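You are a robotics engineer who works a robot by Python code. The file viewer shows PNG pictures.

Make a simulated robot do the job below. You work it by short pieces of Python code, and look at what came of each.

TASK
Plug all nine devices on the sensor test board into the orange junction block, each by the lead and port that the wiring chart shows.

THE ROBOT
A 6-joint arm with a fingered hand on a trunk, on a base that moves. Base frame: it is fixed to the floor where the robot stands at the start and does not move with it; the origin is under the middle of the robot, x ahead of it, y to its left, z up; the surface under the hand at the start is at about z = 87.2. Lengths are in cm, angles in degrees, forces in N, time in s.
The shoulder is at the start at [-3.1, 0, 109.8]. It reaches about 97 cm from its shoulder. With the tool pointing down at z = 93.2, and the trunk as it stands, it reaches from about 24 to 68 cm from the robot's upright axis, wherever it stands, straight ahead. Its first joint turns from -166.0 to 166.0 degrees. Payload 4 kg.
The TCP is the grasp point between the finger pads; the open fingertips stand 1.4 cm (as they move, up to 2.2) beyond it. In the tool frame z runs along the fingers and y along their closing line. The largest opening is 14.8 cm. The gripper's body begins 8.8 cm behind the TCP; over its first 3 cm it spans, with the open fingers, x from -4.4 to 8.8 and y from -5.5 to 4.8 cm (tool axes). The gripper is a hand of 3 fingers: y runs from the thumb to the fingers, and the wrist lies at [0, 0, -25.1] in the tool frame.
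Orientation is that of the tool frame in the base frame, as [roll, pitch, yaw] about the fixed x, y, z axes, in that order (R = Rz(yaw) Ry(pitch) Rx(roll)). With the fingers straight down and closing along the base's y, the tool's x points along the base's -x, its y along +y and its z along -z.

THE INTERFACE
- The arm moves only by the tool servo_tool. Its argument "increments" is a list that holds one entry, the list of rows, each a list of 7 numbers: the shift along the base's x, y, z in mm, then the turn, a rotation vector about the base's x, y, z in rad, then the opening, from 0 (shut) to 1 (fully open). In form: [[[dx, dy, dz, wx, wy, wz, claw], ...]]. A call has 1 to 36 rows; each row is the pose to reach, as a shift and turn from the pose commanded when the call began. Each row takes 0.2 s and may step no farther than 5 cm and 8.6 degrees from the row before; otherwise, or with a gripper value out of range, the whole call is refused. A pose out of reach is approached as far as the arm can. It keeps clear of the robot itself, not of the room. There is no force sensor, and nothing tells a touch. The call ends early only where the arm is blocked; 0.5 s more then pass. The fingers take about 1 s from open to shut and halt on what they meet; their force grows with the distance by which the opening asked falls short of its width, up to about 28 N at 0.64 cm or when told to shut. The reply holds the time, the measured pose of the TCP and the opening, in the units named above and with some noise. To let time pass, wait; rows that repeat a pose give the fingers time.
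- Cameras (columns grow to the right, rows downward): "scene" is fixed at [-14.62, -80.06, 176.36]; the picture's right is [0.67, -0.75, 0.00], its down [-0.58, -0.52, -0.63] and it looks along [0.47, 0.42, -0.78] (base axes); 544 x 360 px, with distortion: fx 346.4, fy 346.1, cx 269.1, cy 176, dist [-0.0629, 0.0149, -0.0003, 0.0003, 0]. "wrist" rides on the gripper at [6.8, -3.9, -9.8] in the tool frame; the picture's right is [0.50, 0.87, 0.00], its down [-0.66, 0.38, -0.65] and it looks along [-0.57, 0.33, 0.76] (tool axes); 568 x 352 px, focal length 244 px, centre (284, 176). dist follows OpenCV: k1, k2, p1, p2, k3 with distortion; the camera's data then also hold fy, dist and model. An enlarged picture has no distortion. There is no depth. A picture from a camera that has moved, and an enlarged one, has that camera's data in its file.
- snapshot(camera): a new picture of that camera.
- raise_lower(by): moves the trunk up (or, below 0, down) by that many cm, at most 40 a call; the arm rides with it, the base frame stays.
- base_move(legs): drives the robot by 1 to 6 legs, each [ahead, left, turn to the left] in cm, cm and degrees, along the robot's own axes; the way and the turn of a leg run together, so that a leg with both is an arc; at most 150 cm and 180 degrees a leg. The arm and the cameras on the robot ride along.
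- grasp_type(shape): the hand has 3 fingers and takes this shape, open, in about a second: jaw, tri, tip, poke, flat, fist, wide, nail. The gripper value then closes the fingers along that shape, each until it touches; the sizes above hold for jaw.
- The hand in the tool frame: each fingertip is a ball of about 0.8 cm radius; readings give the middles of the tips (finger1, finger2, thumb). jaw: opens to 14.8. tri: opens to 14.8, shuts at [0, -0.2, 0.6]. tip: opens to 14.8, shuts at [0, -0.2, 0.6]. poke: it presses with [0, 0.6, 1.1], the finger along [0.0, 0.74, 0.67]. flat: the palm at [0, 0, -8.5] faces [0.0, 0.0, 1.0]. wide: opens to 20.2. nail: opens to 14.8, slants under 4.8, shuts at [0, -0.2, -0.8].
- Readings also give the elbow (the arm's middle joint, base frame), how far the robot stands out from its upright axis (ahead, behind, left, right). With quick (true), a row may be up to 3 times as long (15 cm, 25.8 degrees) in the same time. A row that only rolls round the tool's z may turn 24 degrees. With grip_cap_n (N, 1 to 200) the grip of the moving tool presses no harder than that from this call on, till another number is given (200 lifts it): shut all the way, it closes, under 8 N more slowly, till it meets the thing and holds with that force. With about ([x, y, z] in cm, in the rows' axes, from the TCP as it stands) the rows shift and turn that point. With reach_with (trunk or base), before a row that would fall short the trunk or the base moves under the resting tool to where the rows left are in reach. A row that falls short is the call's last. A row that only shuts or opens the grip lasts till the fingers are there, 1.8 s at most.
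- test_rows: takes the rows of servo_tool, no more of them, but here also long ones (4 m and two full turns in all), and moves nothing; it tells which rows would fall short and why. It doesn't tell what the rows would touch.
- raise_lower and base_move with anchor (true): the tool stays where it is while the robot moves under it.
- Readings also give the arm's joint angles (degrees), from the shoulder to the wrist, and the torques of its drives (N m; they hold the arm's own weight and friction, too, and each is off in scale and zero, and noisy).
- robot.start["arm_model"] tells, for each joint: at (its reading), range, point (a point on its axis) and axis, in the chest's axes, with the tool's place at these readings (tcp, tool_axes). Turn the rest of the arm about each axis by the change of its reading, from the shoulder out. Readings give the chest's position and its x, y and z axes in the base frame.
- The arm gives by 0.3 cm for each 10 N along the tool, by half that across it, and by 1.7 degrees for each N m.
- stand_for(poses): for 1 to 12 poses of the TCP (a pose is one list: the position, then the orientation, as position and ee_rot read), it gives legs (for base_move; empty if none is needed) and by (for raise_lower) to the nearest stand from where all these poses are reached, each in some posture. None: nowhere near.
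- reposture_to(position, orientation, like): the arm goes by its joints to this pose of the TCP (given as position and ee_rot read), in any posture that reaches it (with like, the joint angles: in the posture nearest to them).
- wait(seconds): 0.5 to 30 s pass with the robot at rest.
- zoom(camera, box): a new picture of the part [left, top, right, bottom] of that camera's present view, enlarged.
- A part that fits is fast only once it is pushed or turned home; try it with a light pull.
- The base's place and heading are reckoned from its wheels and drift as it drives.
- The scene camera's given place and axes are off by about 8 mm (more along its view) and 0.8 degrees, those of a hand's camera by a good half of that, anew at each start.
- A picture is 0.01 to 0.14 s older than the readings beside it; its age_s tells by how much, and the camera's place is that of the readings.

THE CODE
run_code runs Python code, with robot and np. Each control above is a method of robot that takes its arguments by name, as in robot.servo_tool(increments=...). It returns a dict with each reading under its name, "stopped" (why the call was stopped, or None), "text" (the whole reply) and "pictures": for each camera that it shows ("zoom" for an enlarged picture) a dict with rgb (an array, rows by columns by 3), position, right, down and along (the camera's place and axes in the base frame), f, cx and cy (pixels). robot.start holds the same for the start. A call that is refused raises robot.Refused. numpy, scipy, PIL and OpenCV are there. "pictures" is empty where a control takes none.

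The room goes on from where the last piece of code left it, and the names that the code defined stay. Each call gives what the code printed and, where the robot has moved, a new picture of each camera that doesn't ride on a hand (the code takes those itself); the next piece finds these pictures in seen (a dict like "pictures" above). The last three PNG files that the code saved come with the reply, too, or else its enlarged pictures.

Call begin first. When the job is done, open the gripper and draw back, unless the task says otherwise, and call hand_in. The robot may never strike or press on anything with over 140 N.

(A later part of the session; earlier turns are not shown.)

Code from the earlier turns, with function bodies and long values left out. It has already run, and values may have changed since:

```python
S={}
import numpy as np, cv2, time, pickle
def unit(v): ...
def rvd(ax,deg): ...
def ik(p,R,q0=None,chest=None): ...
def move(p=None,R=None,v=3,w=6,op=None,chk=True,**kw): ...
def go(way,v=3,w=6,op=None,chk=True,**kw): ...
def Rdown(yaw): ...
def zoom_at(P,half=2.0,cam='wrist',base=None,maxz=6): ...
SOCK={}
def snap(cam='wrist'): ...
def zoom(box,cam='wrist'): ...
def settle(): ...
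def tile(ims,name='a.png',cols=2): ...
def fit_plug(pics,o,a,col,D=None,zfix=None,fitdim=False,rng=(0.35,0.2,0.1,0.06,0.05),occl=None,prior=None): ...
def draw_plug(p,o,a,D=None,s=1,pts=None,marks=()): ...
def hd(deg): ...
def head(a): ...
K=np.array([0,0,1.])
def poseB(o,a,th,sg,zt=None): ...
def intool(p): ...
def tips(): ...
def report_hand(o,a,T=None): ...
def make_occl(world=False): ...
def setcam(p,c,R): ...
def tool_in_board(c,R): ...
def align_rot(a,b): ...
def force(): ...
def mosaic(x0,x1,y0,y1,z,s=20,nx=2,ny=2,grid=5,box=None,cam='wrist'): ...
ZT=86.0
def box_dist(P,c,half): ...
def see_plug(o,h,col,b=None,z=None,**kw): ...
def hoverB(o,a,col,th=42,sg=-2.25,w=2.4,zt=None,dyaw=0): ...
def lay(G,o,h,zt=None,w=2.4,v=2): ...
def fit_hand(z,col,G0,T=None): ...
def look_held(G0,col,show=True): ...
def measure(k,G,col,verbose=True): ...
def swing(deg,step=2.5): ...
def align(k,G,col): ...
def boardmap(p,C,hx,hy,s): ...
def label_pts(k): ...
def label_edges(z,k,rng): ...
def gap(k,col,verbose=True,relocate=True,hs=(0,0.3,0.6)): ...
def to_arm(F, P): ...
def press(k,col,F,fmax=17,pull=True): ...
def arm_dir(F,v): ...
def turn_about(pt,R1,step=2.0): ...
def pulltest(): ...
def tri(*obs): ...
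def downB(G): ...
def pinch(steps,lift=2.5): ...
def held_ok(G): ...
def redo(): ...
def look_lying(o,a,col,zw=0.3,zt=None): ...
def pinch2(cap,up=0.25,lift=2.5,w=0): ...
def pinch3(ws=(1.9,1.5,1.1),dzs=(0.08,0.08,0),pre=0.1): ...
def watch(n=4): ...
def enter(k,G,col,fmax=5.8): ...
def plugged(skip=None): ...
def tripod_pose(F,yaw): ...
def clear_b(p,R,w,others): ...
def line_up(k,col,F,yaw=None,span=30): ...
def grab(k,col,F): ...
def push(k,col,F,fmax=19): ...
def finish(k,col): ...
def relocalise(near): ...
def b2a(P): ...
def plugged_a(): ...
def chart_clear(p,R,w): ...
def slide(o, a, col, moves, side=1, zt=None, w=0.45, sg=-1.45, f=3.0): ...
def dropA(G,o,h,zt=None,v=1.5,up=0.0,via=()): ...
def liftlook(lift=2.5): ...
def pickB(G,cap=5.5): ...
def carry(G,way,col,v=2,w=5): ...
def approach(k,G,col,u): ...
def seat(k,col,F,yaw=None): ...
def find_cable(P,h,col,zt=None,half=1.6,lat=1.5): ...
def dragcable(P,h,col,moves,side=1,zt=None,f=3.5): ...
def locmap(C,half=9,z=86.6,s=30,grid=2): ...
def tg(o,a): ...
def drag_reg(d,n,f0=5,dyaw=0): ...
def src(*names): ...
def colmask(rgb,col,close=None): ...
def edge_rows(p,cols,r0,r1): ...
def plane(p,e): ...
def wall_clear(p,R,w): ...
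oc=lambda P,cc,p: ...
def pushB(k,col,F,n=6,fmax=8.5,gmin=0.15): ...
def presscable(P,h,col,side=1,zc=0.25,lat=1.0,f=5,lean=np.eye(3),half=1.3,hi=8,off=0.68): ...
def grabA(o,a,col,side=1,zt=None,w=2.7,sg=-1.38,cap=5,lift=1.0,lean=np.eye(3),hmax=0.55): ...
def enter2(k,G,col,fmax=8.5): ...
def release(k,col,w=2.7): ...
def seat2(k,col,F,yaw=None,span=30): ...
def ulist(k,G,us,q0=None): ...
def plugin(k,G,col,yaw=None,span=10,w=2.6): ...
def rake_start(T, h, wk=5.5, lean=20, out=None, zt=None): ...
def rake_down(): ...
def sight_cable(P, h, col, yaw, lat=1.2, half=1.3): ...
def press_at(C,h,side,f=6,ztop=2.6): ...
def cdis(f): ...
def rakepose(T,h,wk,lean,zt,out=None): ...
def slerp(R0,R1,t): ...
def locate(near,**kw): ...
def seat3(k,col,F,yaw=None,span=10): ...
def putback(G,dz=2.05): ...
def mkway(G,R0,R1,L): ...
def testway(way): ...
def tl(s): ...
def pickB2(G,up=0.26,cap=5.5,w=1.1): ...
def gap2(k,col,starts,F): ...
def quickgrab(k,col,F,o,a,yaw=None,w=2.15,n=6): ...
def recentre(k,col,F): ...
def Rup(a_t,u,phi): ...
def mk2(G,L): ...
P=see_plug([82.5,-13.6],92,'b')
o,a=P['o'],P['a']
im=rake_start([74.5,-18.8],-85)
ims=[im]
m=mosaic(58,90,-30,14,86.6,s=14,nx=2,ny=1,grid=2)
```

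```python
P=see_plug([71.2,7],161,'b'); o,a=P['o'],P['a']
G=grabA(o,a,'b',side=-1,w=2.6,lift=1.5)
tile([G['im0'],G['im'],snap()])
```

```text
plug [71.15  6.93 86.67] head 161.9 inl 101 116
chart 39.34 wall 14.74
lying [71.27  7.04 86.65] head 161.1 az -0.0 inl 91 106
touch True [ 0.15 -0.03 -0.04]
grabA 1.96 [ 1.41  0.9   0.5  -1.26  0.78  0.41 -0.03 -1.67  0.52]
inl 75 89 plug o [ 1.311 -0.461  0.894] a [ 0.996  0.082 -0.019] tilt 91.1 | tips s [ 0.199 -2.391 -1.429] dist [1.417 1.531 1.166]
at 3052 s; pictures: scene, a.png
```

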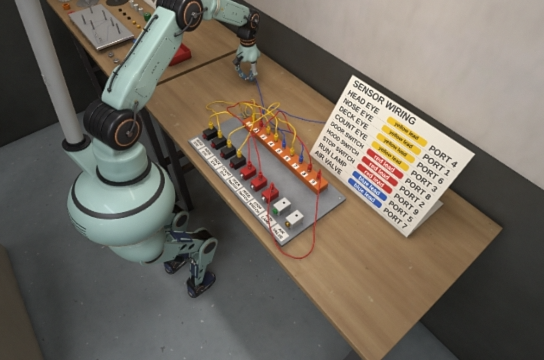

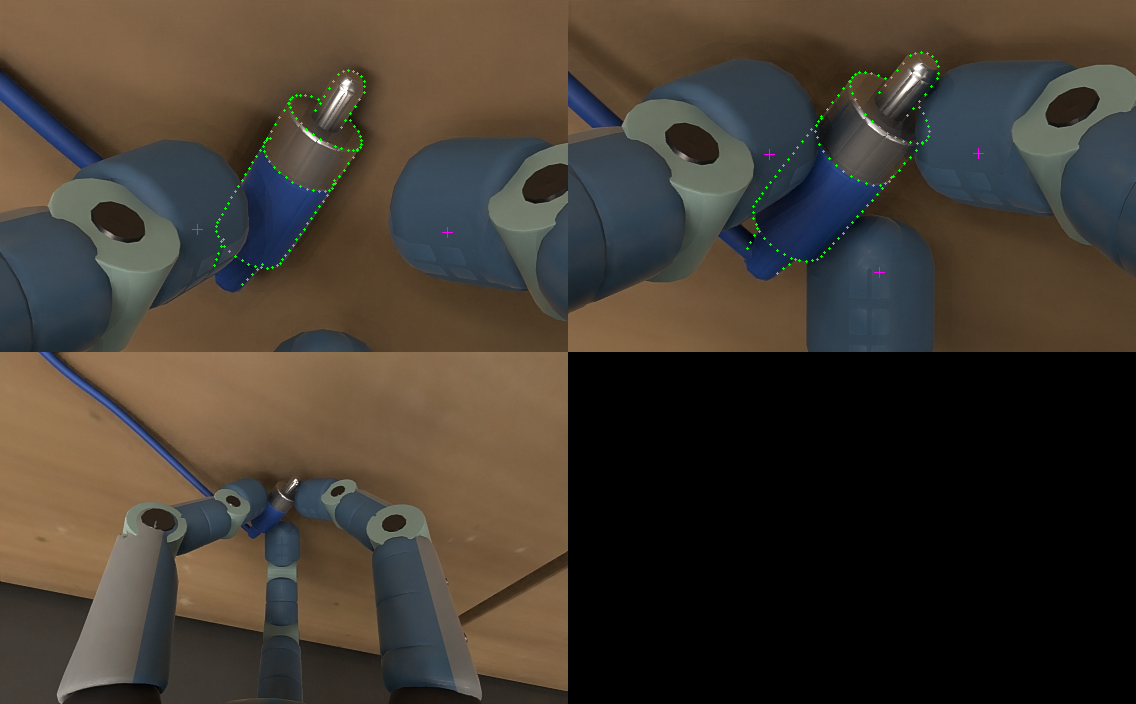

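```python
G['o']=np.array([1.3,-0.4,0.75])
def wpA(J,h,dz=1.6):
    R=Rdown(h+90*S['sideA']); o_=np.array([J[0],J[1],0])+3.8*hd(h); P_=o_-R@G['o']; P_[2]=ZT+S['zA']+dz; return (P_,R)
via=[wpA((75.5,3),100),wpA((76,-2),40),wpA((76.5,-8),-20)]
oo=np.array([76.3,-12.5,0])+3.8*hd(-60)
for p_,R_ in via+[wpA((76.3,-12.5),-60)]: print(wall_clear(p_,R_,2),chart_clear(p_,R_,2))
t=testway(via+[wpA((76.3,-12.5),-60,0)])
if 'short' not in t:
    go(via,v=1.2,w=5); settle(); b1=snap(); tl('held')
    o=dropA(G,oo[:2],-60,v=1.0)
    move(S['cp']+[-5,0,6],None,v=2,op=8); settle()
    tile([b1,snap(),zoom([225,50,345,140],'scene')])
```

```text
11.71 38.78
8.0 33.01
1.79 25.52
2.35 18.91
would fall short: row 3, 4 (row 3: joint 6 at its end (1 is at the shoulder); short by 2.5 cm and 83.0 degrees; another posture of the arm reaches the last pose; with reach_with the robot looks for a place from which the rows are in reach)
fingertips at the last pose, as now bent (base frame): [[77.2, -16.2, 86.9], [76.0, -13.9, 87.0], [78.8, -13.7, 86.9]]
at 3052 s; pictures: scene
```

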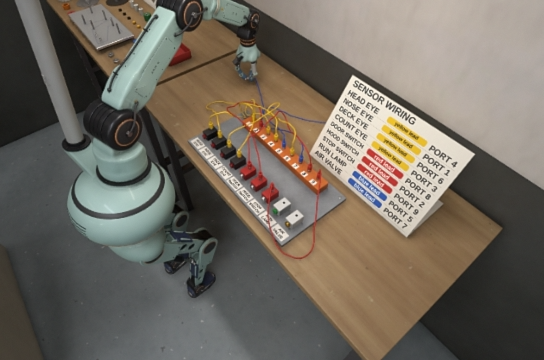

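```python
go([wpA((75,3),100),wpA((74.8,-2),40)],v=1.2,w=5); settle(); b1=snap(); tl('held')
via=[wpA((74.3,-8),-20)]; oo=np.array([74.3,-12.5,0])+3.8*hd(-60)
t=testway(via+[wpA((74.3,-12.5),-60,0)])
if 'short' not in t:
    o=dropA(G,oo[:2],-60,v=1.0,via=via)
    move(S['cp']+[-4,0,6],None,v=2,op=8); settle()
tile([b1,snap(),zoom([225,50,345,140],'scene')])
```

```text
held     1.71 [ 1.39  0.95  0.67 -1.2   0.8   0.49 -0.03 -1.67  0.52]
every row is in reach
fingertips at the last pose, as now bent (base frame): [[75.2, -16.2, 86.9], [74.0, -13.9, 87.0], [76.8, -13.7, 86.9]]
at 3068 s; pictures: scene, a.png
```

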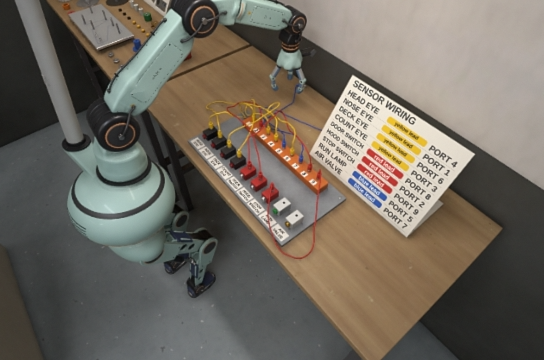

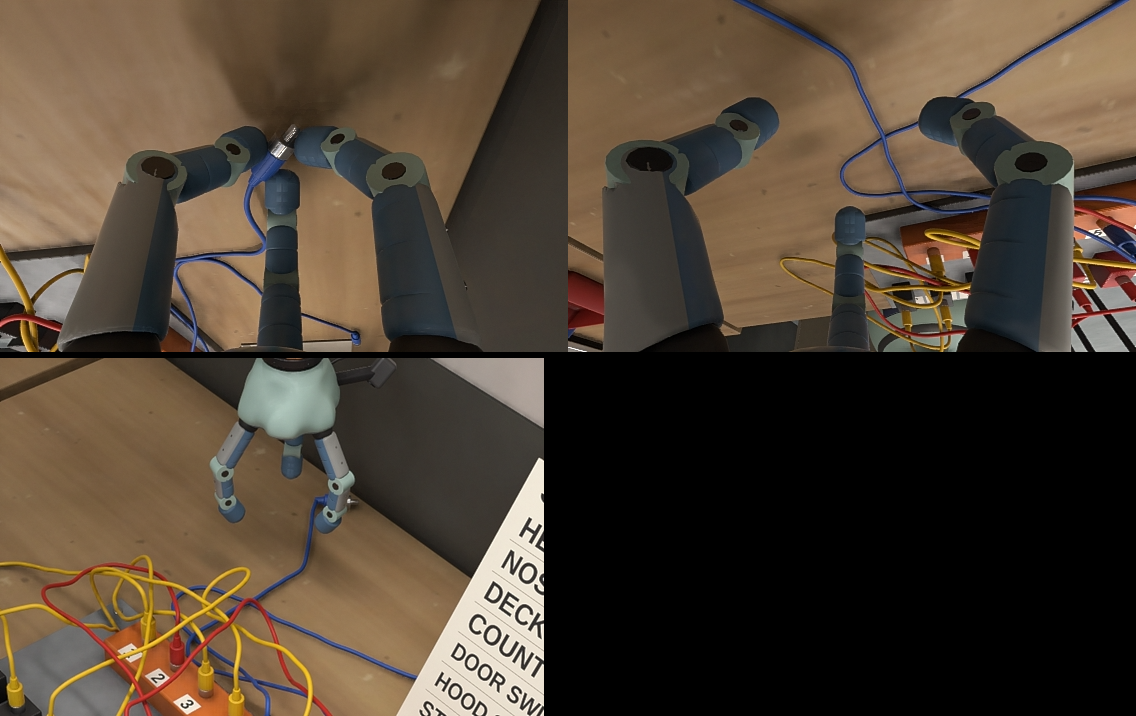

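```python
move([70,-10,103],Rdown(-30),v=2.5,w=8,op=12); move([70,-10,103],Rdown(50),v=2.5,w=8); settle()
m=mosaic(62,90,-30,2,86.6,s=20,nx=1,ny=1,grid=2); m.save('a.png')
```

```text
at 3075 s; pictures: scene, a.png
```

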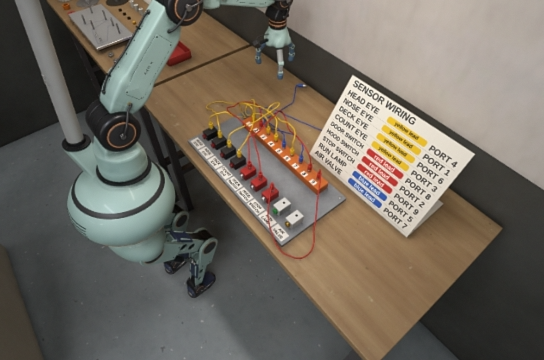

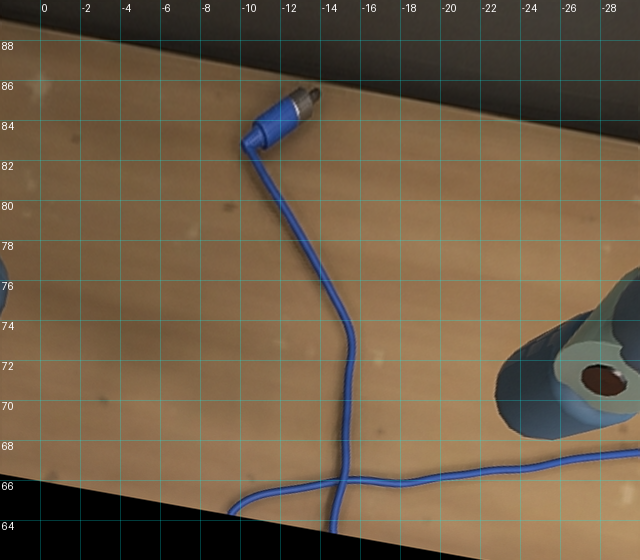

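```python
P=see_plug([85,-13.3],-54,'b'); o,a=P['o'],P['a']
for dy in(0,8):
    p,R=poseB(o,rvd(K,dy)@a,39,-2.15); print(wall_clear(p,R,2.6),chart_clear(p,R,2.6),np.round(ik(p,R,[-10,50,0,70,-60,60,-60])[0])); testway([(p+[-2,0,10],R),(p,R)])
P['im'].save('a.png')
ulist('D9',{'a':np.array([0,-0.65,0.76]),'o':np.array([0,-0.45,2.3])},[-130,-145,-160,-175,170])
```

```text
plug [ 84.85 -13.18  86.67] head -53.8 inl 88 107
4.82 25.82 [ -5.  52.   0.  73. -77.  43. -64.]
every row is in reach
fingertips at the last pose, as now bent (base frame): [[78.1, -13.3, 84.9], [87.5, -6.4, 84.9], [86.5, -15.0, 92.8]]
4.85 24.32 [ -3.  49.   0.  80. -87.  36. -60.]
every row is in reach
fingertips at the last pose, as now bent (base frame): [[78.2, -14.2, 84.9], [86.6, -6.1, 84.9], [86.8, -14.8, 92.8]]
-130 plugs 9.62 blk 0.29 chart 21.04 q [  81.   56.    0.   66.   36.   90. -146.] 0.0
-145 plugs 9.18 blk 0.29 chart 21.76 q [  83.   50.    0.   78.   43.   80. -141.] 0.0
-160 plugs 8.55 blk 0.29 chart 22.07 q [  85.   45.    0.   89.   51.   70. -137.] 0.0
-175 plugs 7.55 blk 0.29 chart 22.37 q [  86.   40.    0.  100.   61.   61. -134.] 0.0
170 plugs 6.73 blk 0.29 chart 22.67 q [  85.   35.    0.  110.   72.   51. -133.] 0.0
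at 3075 s; pictures: scene, a.png
```

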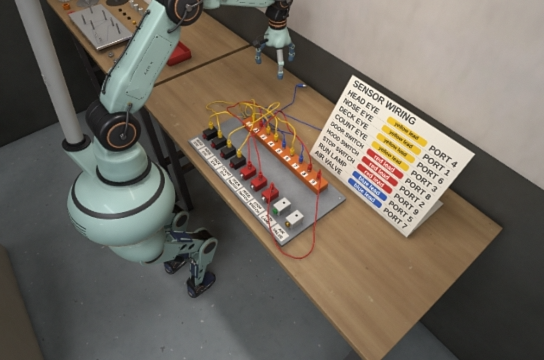

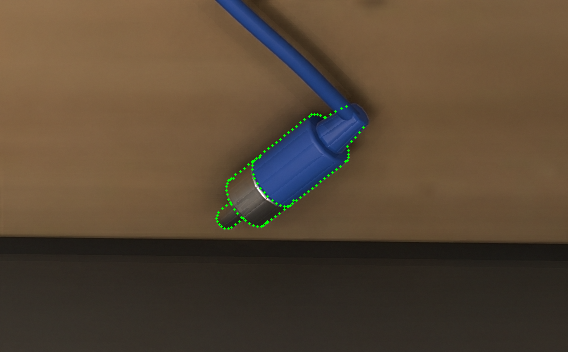

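```python
p,R=poseB(o,rvd(K,8)@a,39,-2.15)
move(p+[-3,0,11],R,op=3,v=2)
G=hoverB(o,a,'b',th=39,sg=-2.15,dyaw=8,w=2.7)
G=pickB2(G,up=0.14)
tile([G['im0'],G['im'],G['b']])
```

```text
lying [ 85.2  -13.24  86.67] head -53.8 az -0.0 inl 64 69
lying [ 85.19 -13.27  86.68] head -54.0 az -0.0 inl 77 87
touch True rel [-0.09 -0.08 -0.13] dz 0.15 [-0.6  0.5  2.9]
pinch    1.02 [ 1.34  0.75  0.82 -1.33  0.68  0.69 -0.01 -1.29  0.61]
   up 1.15 [ 1.17  0.64  0.57 -1.31  0.68  0.6  -0.02 -1.39  0.49]
inl 58 61 spread 0.0 plug o [ 0.299 -0.5    2.544] a [ 0.161 -0.628  0.761] tilt 40.4 | tips s [-2.079 -2.48  -1.056] dist [1.278 1.269 2.   ]
   held: s -2.28 off 0.35 colour 1.00
at 3093 s; pictures: scene, a.png
```

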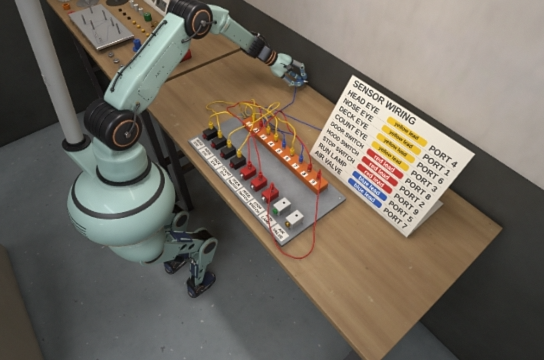

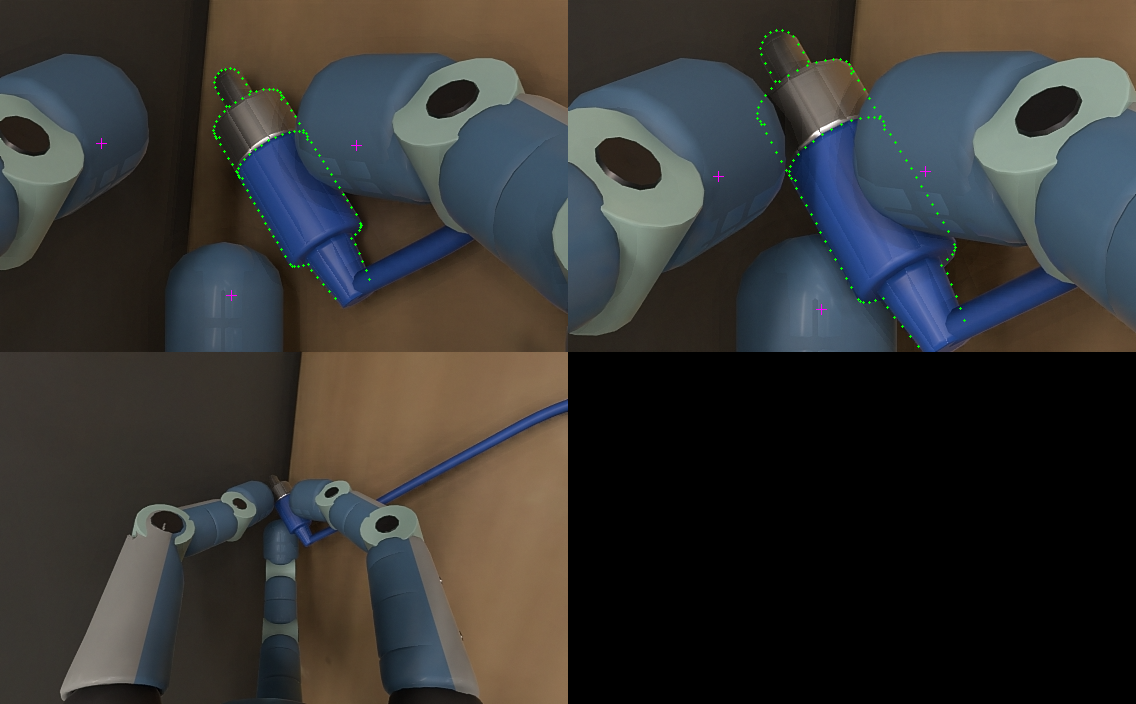

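```python
u=-148; D=b2a(SOCK['D9'])
way=mk2(G,[((76,-25,94),-65,20),((64,-28,105),-95,50),((52,-34,107),-125,70),((40,-44,103),-145,85),(D+[0,0,7],u,90)])
for p_,R_ in way: print(chart_clear(p_,R_,1.1),wall_clear(p_,R_,1.1),end=' | ')
t=testway(way+mk2(G,[(D+[0,0,0.3],u,90)]))
ims=[]
if 'short' not in t and min(chart_clear(p_,R_,1.1) for p_,R_ in way)>2:
    for wp in way[:3]:
        G=carry(G,[wp],'b',v=2.2,w=6); ims.append(zoom([215,55,365,205],'scene'))
    tile(ims+[G['b']])
```

```text
9.24 11.54 | 5.36 19.51 | 8.95 30.18 | 18.42 42.23 | 24.57 51.21 | every row is in reach
fingertips at the last pose, as now bent (base frame): [[29.8, -49.0, 92.4], [30.8, -51.2, 92.8], [28.9, -50.9, 91.3]]
  tilt 39 64 64   held: s -2.30 off 0.38 colour 1.00
  tilt 39 61 62   held: s -2.28 off 0.37 colour 1.00
  tilt 40 58 64   held: s -2.30 off 0.37 colour 1.00
at 3101 s; pictures: scene, a.png
```

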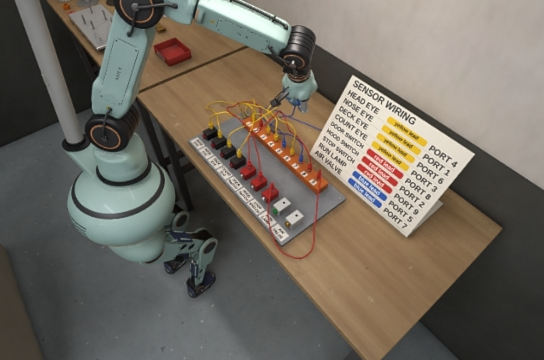

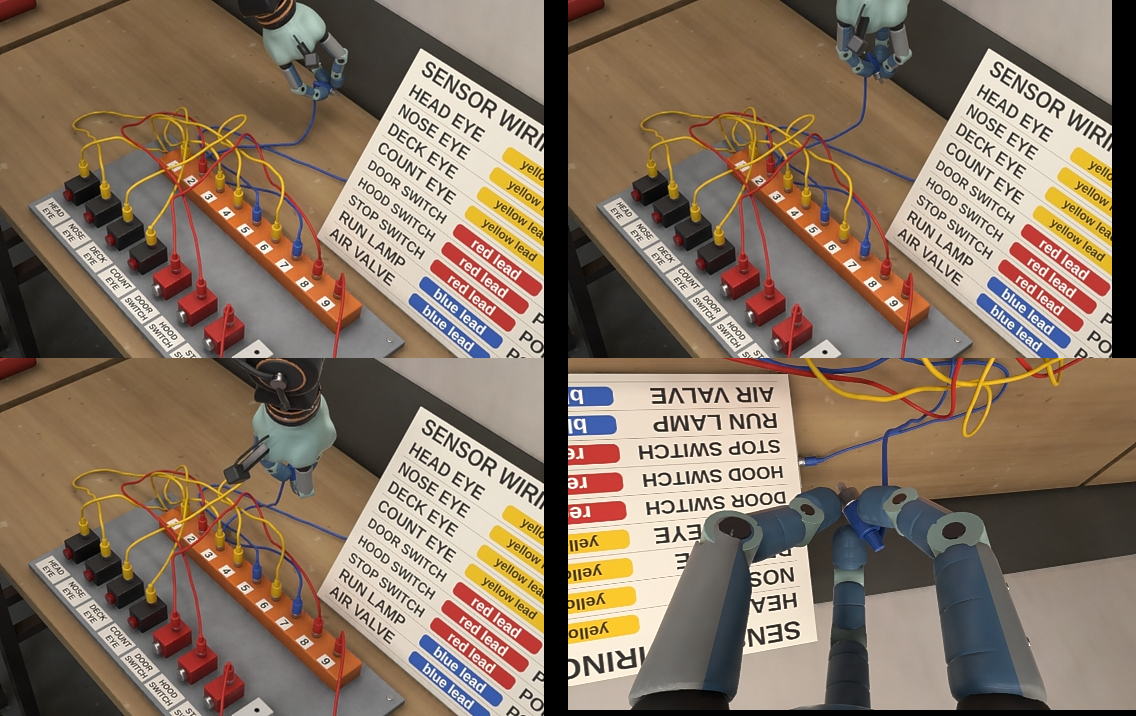

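```python
ims=[]
for wp in mk2(G,[((46,-39,105),-135,78),((40,-44,102),-145,85)]):
    G=carry(G,[wp],'b',v=1.5,w=5); ims+=[zoom([235,85,345,185],'scene'),G['b']]
tile(ims)
```

```text
tilt 39 59 61   held: s -2.29 off 0.30 colour 1.00
  tilt 41 61 63   held: s -2.23 off 0.34 colour 1.00
at 3105 s; pictures: scene, a.png
```

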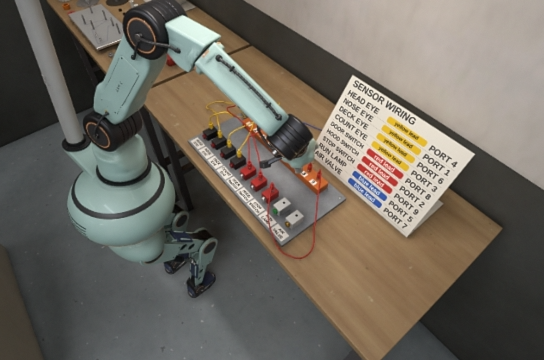

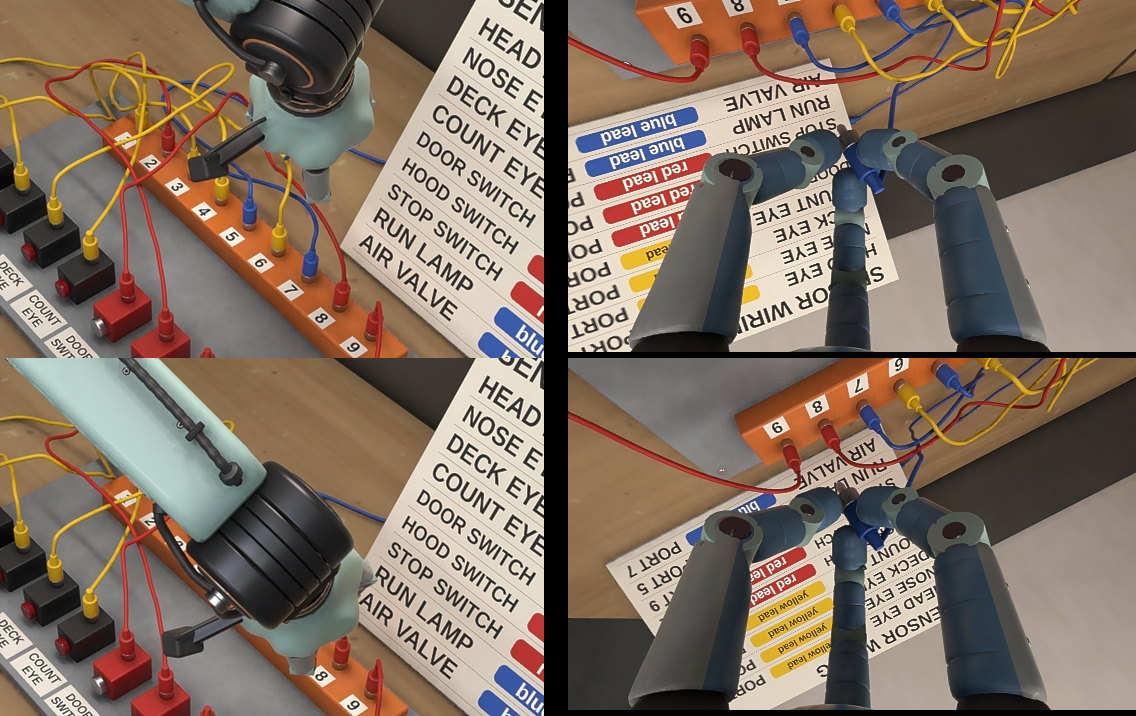

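```python
ims=[]
for wp in mk2(G,[((34,-48,99),u,90),(D+[-1.8,-1.3,7],u,90)]):
    G=carry(G,[wp],'b',v=1.2,w=5); ims+=[G['b']]
tile(ims+[G['im'],zoom([235,85,345,185],'scene')])
```

```text
tilt 39 62 65   held: s -2.30 off 0.40 colour 1.00
  tilt 40 63 65   held: s -2.30 off 0.41 colour 1.00
at 3110 s; pictures: scene, a.png
```

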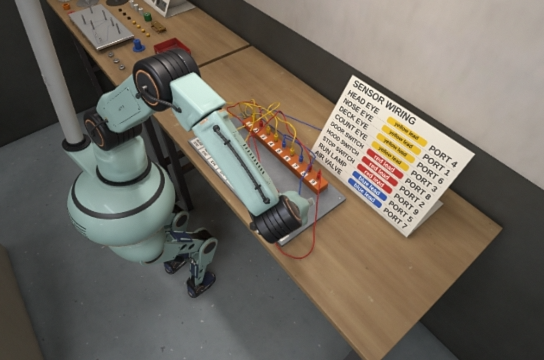

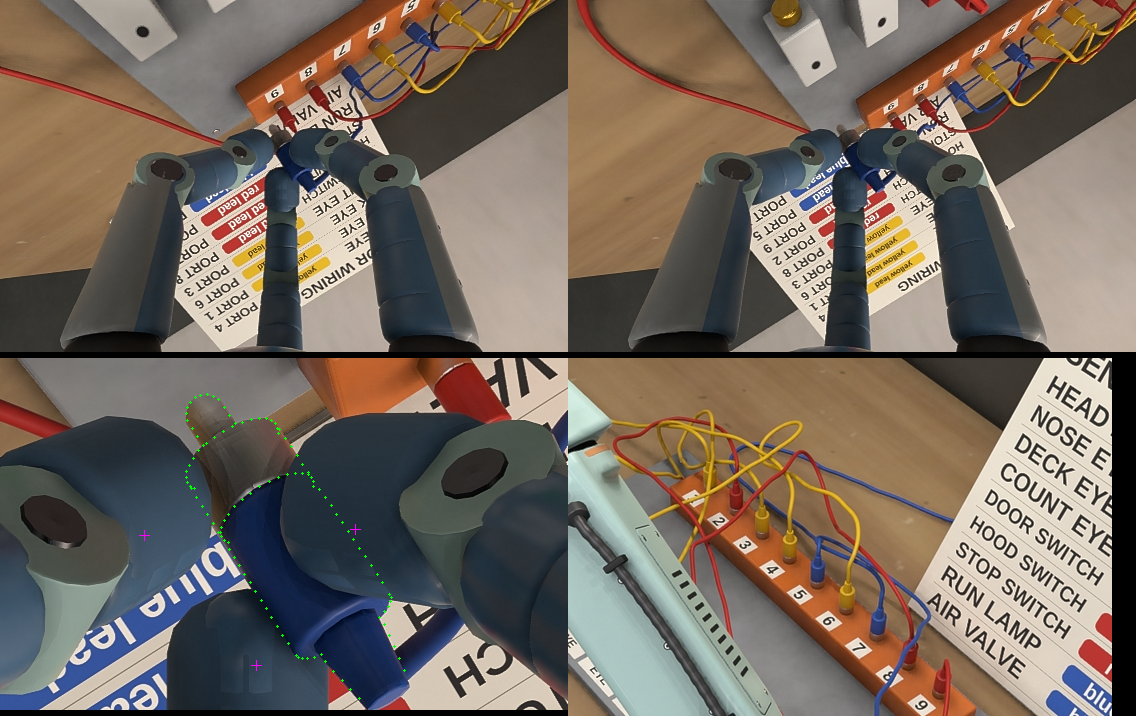

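```python
G=approach('D9',G,'b',u)
F=enter2('D9',G,'b',fmax=11)
print(F['ok'],F['gap'],F['a'],force())
```

```text
rings ['D9', 'D8'] labels ['P9', 'P8'] 33 rot [-0.05 -0.07 -0.02] shift [-0.05  0.2   0.07] res 0.2
inl 60 62 spread 0.0 plug o [ 0.225 -0.473  2.569] a [ 0.097 -0.639  0.763] tilt 40.2 | tips s [-2.132 -2.437 -1.025] dist [1.214 1.215 2.042]
  seat [0.092 0.448 2.927] tip [0.09  0.447 2.177] axis [-0.003 -0.002 -1.   ]
rings ['D9', 'D8'] labels ['P9', 'P8'] 30 rot [-0.02 -0.1   0.05] shift [-0.01  0.14  0.09] res 0.4
inl 60 63 spread 0.0 plug o [ 0.227 -0.474  2.549] a [ 0.078 -0.635  0.769] tilt 39.8 | tips s [-2.142 -2.331 -1.021] dist [1.164 1.141 2.024]
  seat [-0.032 -0.042  2.044] tip [-0.023 -0.054  1.294] axis [ 0.012 -0.015 -1.   ]
rings ['D9', 'D8'] labels ['P8', 'P7'] 56 rot [-0.07 -0.09  0.02] shift [-0.06  0.13  0.01] res 0.2
inl 61 63 spread 0.01 plug o [ 0.182 -0.43   2.67 ] a [ 0.102 -0.637  0.764] tilt 40.1 | tips s [-2.173 -2.469 -1.075] dist [1.3   1.292 2.135]
  seat [0.159 0.039 1.324] tip [0.157 0.042 0.574] axis [-0.003  0.004 -1.   ]
   held: s -2.32 off 0.45 colour 1.00
start [ 0.04 -0.04] 1.3
   [0.07 0.1 ] 0.74 [-0.1  0.4  1.4]
   [0.   0.05] 0.67 [0.9 0.  1.6]
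   [0.03 0.04] 0.52 [0.3 0.5 3. ]
   [-0.03 -0.07] 0.46 [0.6 0.6 3.5]
   [-0.07  0.01] 0.26 [0.1 0.4 2.2]
rings ['D8'] labels ['D9', 'P8', 'P7'] 70 rot [ 0.03 -0.05 -0.07] shift [0.04 0.16 0.01] res 0.3
gap D9 [0.11 0.03 0.62] axis [-0.14 -0.04 -0.99] inl 15 22 [(0.24, 13), (0.24, 13), (0.62, 15)]
[ 0.4 -0.   1.9] gap 0.73 [ 0.02 -0.1 ] 34 tipz [2.37 2.45 1.21] s 1.68 w 1.09
[ 0.2 -0.2 -0.3] gap 0.17 [-0.06 -0.  ] 19 tipz [2.26 2.44 1.06] s 2.18 w 1.0
True 0.1657627459150035 [-0.06  -0.    -0.998] [ 0.2   -0.224 -0.337]
at 3122 s; pictures: scene, a.png
```

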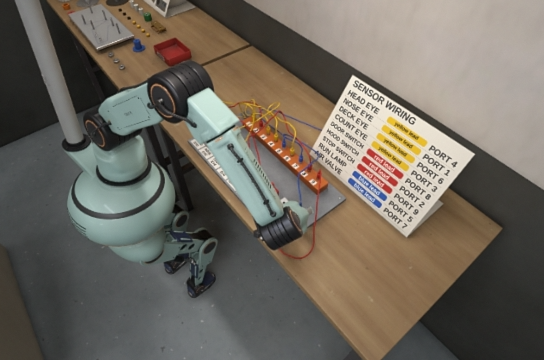

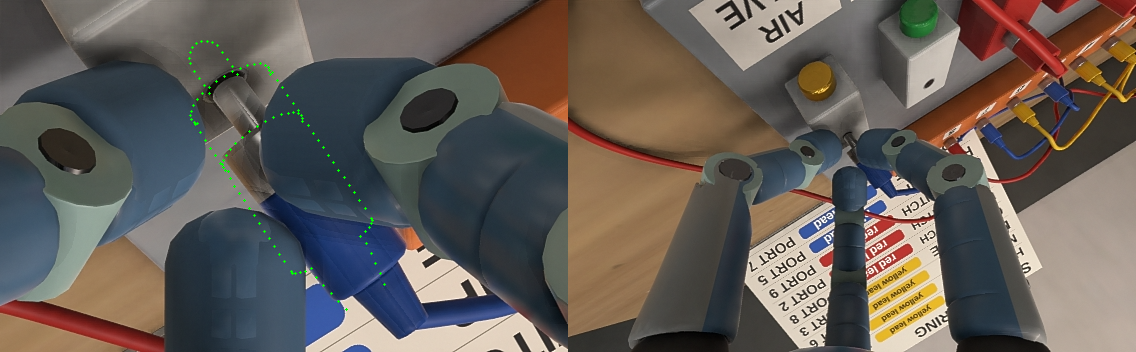

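```python
b=snap(); c,Rc=S['loc']; F['z']=setcam(zoom_at(SOCK['D9']+[0.5,0.3,2.2],3.0,base=setcam(b,c,Rc)),c,Rc)
st=[(h,-unit(K+np.tan(np.radians(t))*hd(d))) for h in(0.8,) for t in(12,22,32) for d in(10,45)]
rs=gap2('D9','b',st,F); r_=rs[0]; im0=draw_plug(F['z'],r_['o'],r_['a'])
if r_['nin']>=30 and r_['nin']>0.7*r_['nall'] and r_['a'][2]<-0.8:
    F=quickgrab('D9','b',F,r_['o'],r_['a'],w=2.7,n=6); tile([im0,F['im'],snap()])
else: tile([im0,b])
```

```text
37 44 [0.37 0.03 0.7 ] [-0.4  -0.04 -0.92]
37 44 [0.37 0.03 0.69] [-0.4  -0.04 -0.92]
37 44 [0.37 0.03 0.69] [-0.4  -0.04 -0.92]
35 43 [0.36 0.03 0.7 ] [-0.39 -0.04 -0.92]
29 34 [0.34 0.21 0.53] [-0.43 -0.26 -0.86]
28 35 [0.34 0.21 0.53] [-0.43 -0.26 -0.86]
code325:5: RuntimeWarning: invalid value encountered in arccos
  Rb=slerp(Rb0,Rb1,t); th=np.arccos(-Rb[2,2]); mh=0.3+(0.4+0.25*w-0.3)*min(1,t*1.4)
grab     1.85 [ 0.81  0.43  0.31 -1.03  0.71  0.38 -0.04 -1.49  0.45]
gap D9 [ 0.04 -0.03  0.83] axis [-0.04  0.03 -1.  ] inl 27 33 [(0.9, 21), (0.83, 27)]
   centre [1.32 0.44 2.63]
at 3126 s; pictures: scene, a.png
```

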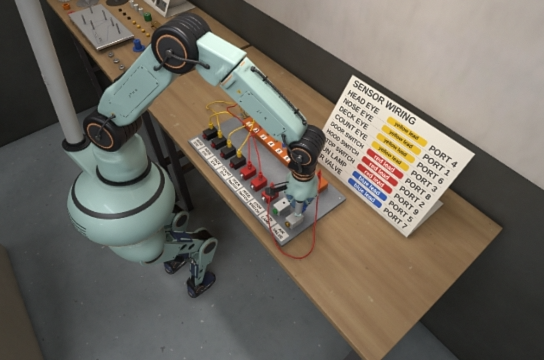

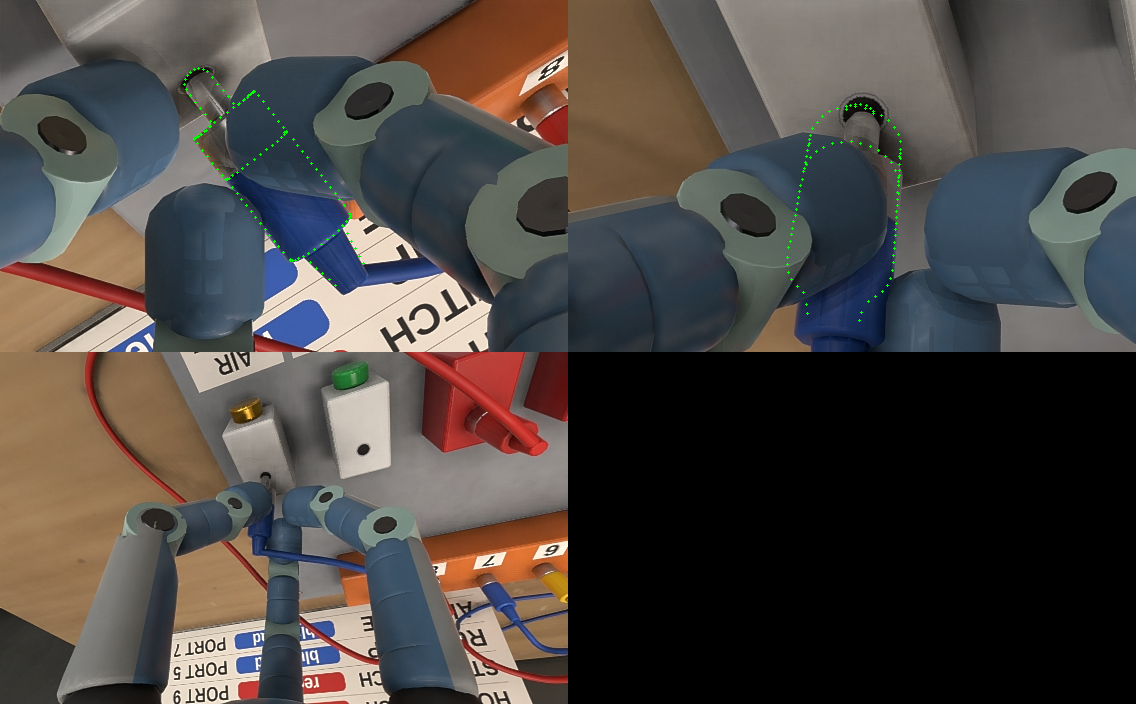

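```python
src('fit_hand'); src('pinch_prior'); src('report_hand')
T=tips(); m=(T[1]+T[2])/2; ax=unit(T[1]-T[2]); b=intool(snap()); z=intool(zoom_at(m+[0,0,0.3],3.0,base=b)); oc=make_occl(); res=[]
side=unit(np.cross(ax,[0,0,1.]))
for t in(15,25,35,45):
    t=np.radians(t); a_=np.cos(t)*np.array([0,0,1.])+np.sin(t)*side; a_=unit(a_-(a_@ax)*ax)
    for s in(1.4,1.9,2.4):
        for of in(0,-0.35): res.append(fit_plug([z],m+s*a_+of*side,a_,'b',occl=oc,rng=(0.3,0.15,0.08,0.05)))
res.sort(key=lambda r:-r['nin'])
for r_ in res[:5]: print(r_['nin'],r_['nall'],np.round(r_['o'],2),np.round(r_['a'],2)); report_hand(r_['o'],r_['a'])
print(side,force())
tile([draw_plug(z,res[0]['o'],res[0]['a'],marks=T),z])
```

```text
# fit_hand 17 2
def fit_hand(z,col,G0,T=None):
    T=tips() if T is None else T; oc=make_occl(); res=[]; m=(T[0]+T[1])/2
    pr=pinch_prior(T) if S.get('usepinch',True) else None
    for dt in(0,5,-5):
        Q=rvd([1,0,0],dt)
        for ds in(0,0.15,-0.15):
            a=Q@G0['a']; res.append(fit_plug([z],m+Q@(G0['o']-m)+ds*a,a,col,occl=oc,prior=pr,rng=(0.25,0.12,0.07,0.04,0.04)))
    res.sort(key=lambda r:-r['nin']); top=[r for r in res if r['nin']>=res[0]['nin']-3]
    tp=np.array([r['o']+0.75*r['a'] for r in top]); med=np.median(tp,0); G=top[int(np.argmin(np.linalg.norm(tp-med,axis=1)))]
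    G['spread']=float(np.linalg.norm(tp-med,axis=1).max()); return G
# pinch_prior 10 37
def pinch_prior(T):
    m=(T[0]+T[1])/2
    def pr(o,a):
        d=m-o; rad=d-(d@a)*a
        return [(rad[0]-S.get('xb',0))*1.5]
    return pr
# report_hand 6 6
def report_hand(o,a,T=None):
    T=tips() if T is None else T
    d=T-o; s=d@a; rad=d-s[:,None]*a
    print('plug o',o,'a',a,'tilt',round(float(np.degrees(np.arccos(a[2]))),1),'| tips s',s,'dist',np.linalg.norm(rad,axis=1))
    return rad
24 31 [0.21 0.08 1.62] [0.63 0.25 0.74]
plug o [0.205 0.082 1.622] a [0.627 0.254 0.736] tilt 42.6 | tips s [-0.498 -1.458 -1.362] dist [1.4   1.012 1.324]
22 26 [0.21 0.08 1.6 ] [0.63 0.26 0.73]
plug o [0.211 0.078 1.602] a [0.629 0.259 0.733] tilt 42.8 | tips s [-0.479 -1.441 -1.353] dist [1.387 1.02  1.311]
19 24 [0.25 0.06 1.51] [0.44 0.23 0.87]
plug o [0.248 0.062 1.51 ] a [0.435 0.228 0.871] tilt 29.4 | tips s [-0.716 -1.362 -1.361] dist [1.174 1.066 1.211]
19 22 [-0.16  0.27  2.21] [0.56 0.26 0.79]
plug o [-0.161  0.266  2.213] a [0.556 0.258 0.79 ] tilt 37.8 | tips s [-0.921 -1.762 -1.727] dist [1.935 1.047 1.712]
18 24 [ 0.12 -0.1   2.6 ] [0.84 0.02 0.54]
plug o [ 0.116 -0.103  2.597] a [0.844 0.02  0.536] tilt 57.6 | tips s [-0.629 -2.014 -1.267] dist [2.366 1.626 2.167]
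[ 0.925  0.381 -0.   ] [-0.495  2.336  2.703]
at 3126 s; pictures: a.png
```

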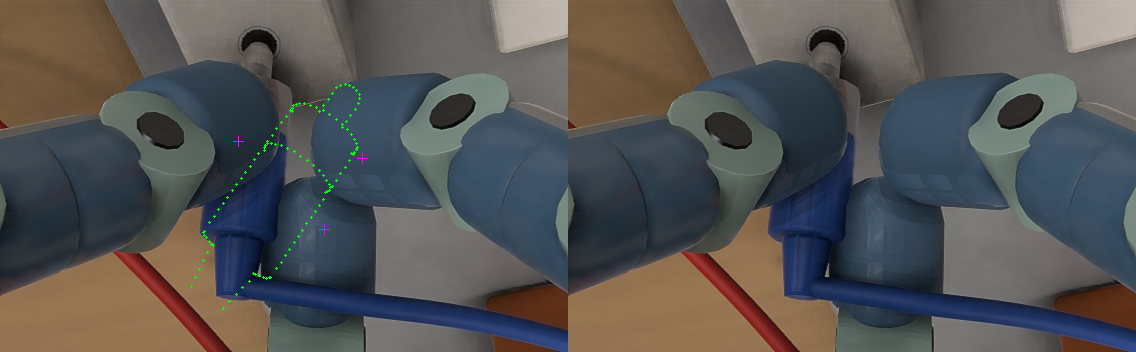

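```python
c,Rc=locate('D9'); tp,tR=tool_in_board(c,Rc); F['tp'],F['tR'],F['mp'],F['mR']=tp,tR,S['p'].copy(),S['R'].copy()
F['z']=setcam(zoom_at(SOCK['D9']+[0.8,-0.3,2.0],3.0,base=S['locb']),c,Rc)
st=[(h,-unit(K+np.tan(np.radians(t))*hd(d))) for h in(0.75,0.95) for t in(18,28,38) for d in(-10,-30,-50)]
rs=gap2('D9','b',st,F); r_=rs[0]
print(tp+tips()@tR.T-SOCK['D9'])
for r_ in rs[:2]: report_hand(tR.T@(r_['o']-tp),tR.T@r_['a'])
tile([draw_plug(F['z'],r['o'],r['a']) for r in rs[:2]])
```

```text
rings ['D8'] labels ['P9', 'P8'] 20 rot [ 0.05  0.36 -0.08] shift [ 0.09  0.18 -0.17] res 0.5
26 29 [0.16 0.07 0.97] [-0.14 -0.06 -0.99]
25 34 [ 0.45 -0.29  0.58] [-0.5   0.32 -0.81]
24 35 [ 0.45 -0.29  0.58] [-0.5   0.32 -0.81]
24 27 [ 0.34 -0.02  0.82] [-0.33  0.02 -0.94]
24 35 [ 0.45 -0.29  0.58] [-0.5   0.32 -0.81]
24 33 [ 0.45 -0.29  0.59] [-0.49  0.32 -0.81]
[[ 1.311  1.414  2.678]
 [ 2.431  0.161  2.668]
 [ 0.209 -0.251  2.531]]
plug o [ 0.319 -1.278  2.014] a [ 0.027 -0.155  0.987] tilt 9.1 | tips s [-1.934 -2.001 -1.534] dist [1.523 2.018 0.451]
plug o [-0.142 -1.229  2.401] a [ 0.543 -0.247  0.803] tilt 36.6 | tips s [-1.572 -2.521 -1.441] dist [2.358 1.454 1.335]
at 3126 s; pictures: a.png
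```

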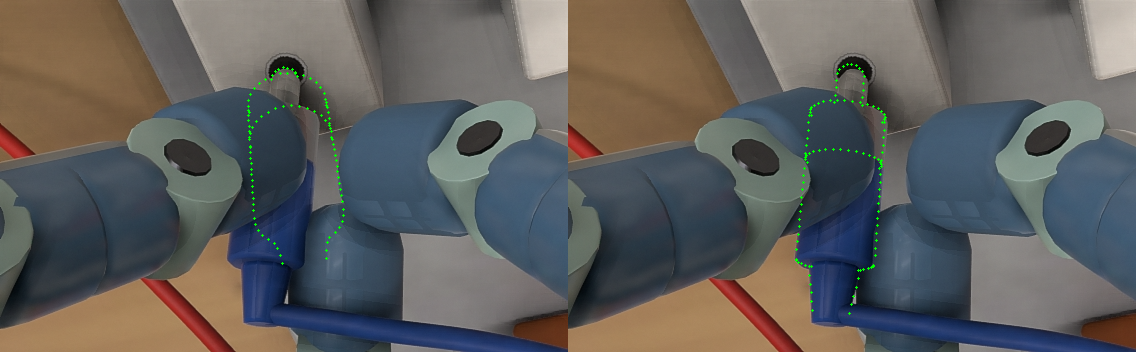

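```python
sb=snap('scene'); z=zoom_at(SOCK['D9']+[0.8,-0.3,2.0],5,'scene',base=sb)
r_=rs[1]
tile([z,draw_plug(z,r_['o'],r_['a'],marks=tp+tips()@tR.T)])
```

```text
at 3126 s; pictures: a.png
```

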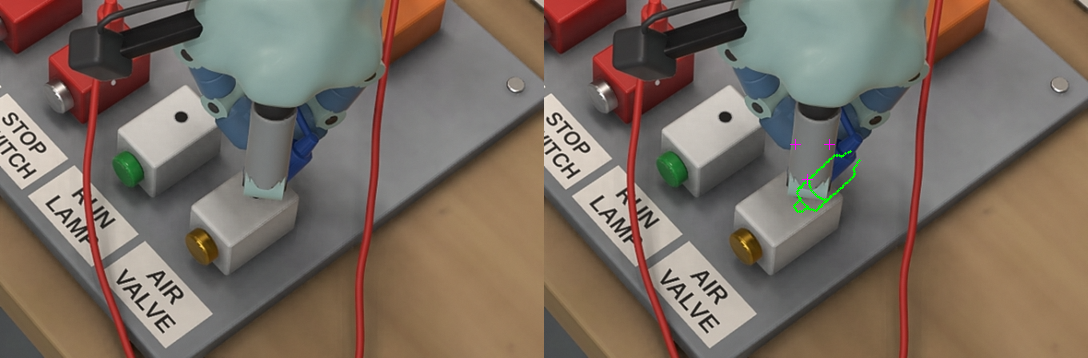

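```python
o_,a_=r_['o'],r_['a']; piv=to_arm(F,SOCK['D9']+[0.08,-0.05,0.1]); Q=F['mR']@F['tR'].T
dR=align_rot(Q@a_,Q@-K); cp0,cR0=S['cp'].copy(),S['cR'].copy(); box=[215,90,345,230]; ims=[zoom(box)]
ref=np.asarray(ims[0]['rgb'],float); Mb=colmask(ims[0]['rgb'],'b')
for t in(0.25,0.5):
    Rt=slerp(np.eye(3),dR,t); move(piv+Rt@(cp0-piv),Rt@cR0,v=0.5,w=3); z=zoom(box); ims.append(z); tl('t%.2f'%t); print(force())
tile(ims)
```

```text
t0.25    1.28 [ 0.72  0.39  0.27 -0.84  0.73  0.3  -0.02 -1.26  0.58]
[-2.396  3.274  5.678]
t0.50    1.2 [ 0.54  0.34  0.3  -0.81  0.65  0.41 -0.02 -1.26  0.58]
[-2.81   3.349  6.84 ]
at 3128 s; pictures: scene, a.png
```

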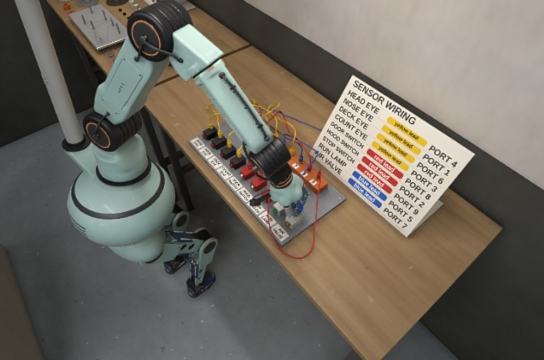

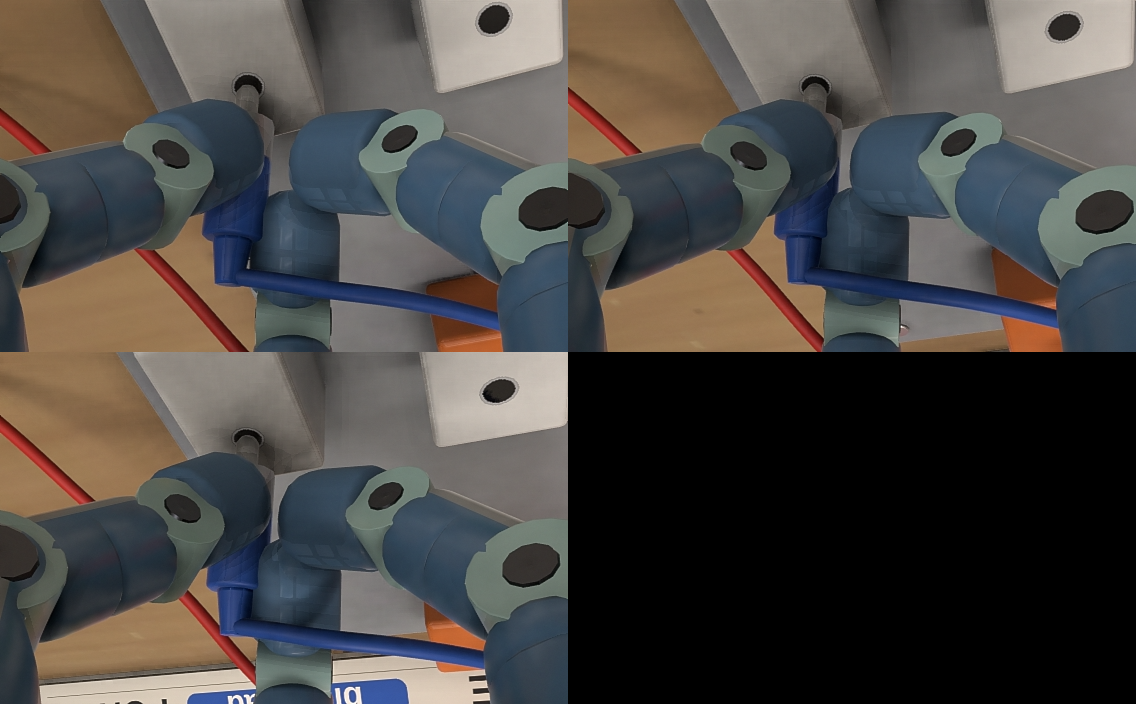

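```python
ims=[]
for t in(0.8,1.05):
    Rt=slerp(np.eye(3),dR,t); move(piv+Rt@(cp0-piv),Rt@cR0,v=0.5,w=4); z=zoom(box); ims.append(z); tl('t%.2f'%t); print(force())
c,Rc=locate('D9'); tp,tR=tool_in_board(c,Rc); F['tp'],F['tR'],F['mp'],F['mR']=tp,tR,S['p'].copy(),S['R'].copy()
F['z']=setcam(zoom_at(SOCK['D9']+[0,0,2.0],3.0,base=S['locb']),c,Rc)
st=[(h,-unit(K+np.tan(np.radians(t))*hd(-33))) for h in(0.5,0.7) for t in(0,8,16,24)]
rs=gap2('D9','b',st,F); print(tp+tips()@tR.T-SOCK['D9'])
tile(ims+[draw_plug(F['z'],r['o'],r['a']) for r in rs[:2]])
```

```text
t0.80    0.85 [ 0.54  0.34  0.3  -0.72  0.42  0.46 -0.05 -0.94  0.35]
[-1.575  3.382  8.377]
Traceback (most recent call last):
  File "code363", line 3, in <module>
    Rt=slerp(np.eye(3),dR,t); move(piv+Rt@(cp0-piv),Rt@cR0,v=0.5,w=4); z=zoom(box); ims.append(z); tl('t%.2f'%t); print(force())
                              ~~~~^^^^^^^^^^^^^^^^^^^^^^^^^^^^^^^^^^^
RuntimeError: path not feasible 2.36 5.7 [  78.   26.    0.  117.   74.   33. -172.]
at 3130 s; pictures: scene, 7174_zoom.png
```

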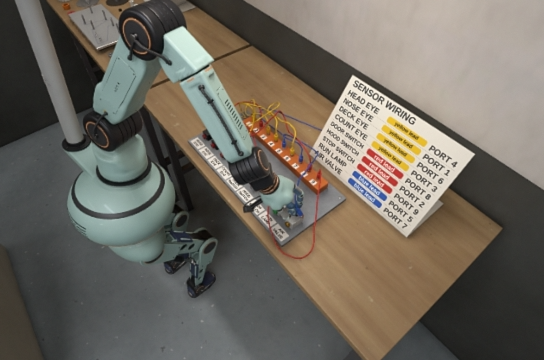

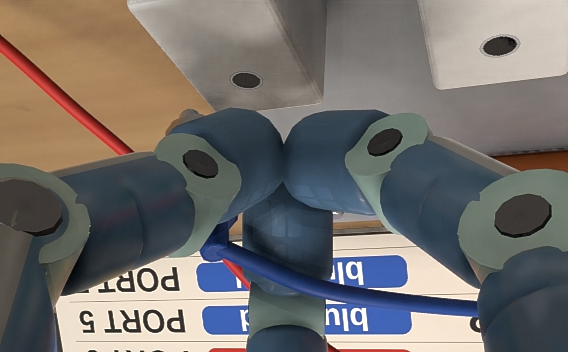

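```python
b=snap(); z=zoom_at(SOCK['D9']+[1.5,-1,2.0],6,'scene'); z2=zoom([190,100,360,230])
print(S['p'],S['r']['joint angles'],S['p']+tips()@S['R'].T-b2a(SOCK['D9']))
tile([b,z,z2])
```

```text
[ 30.55 -49.1   93.54] [76.3, 25.4, 0.0, 116.8, 66.9, 30.1, -166.3] [[ 0.223  1.737  3.108]
 [ 0.905  0.753  3.538]
 [-0.527  0.543  3.073]]
at 3132 s; pictures: a.png
```

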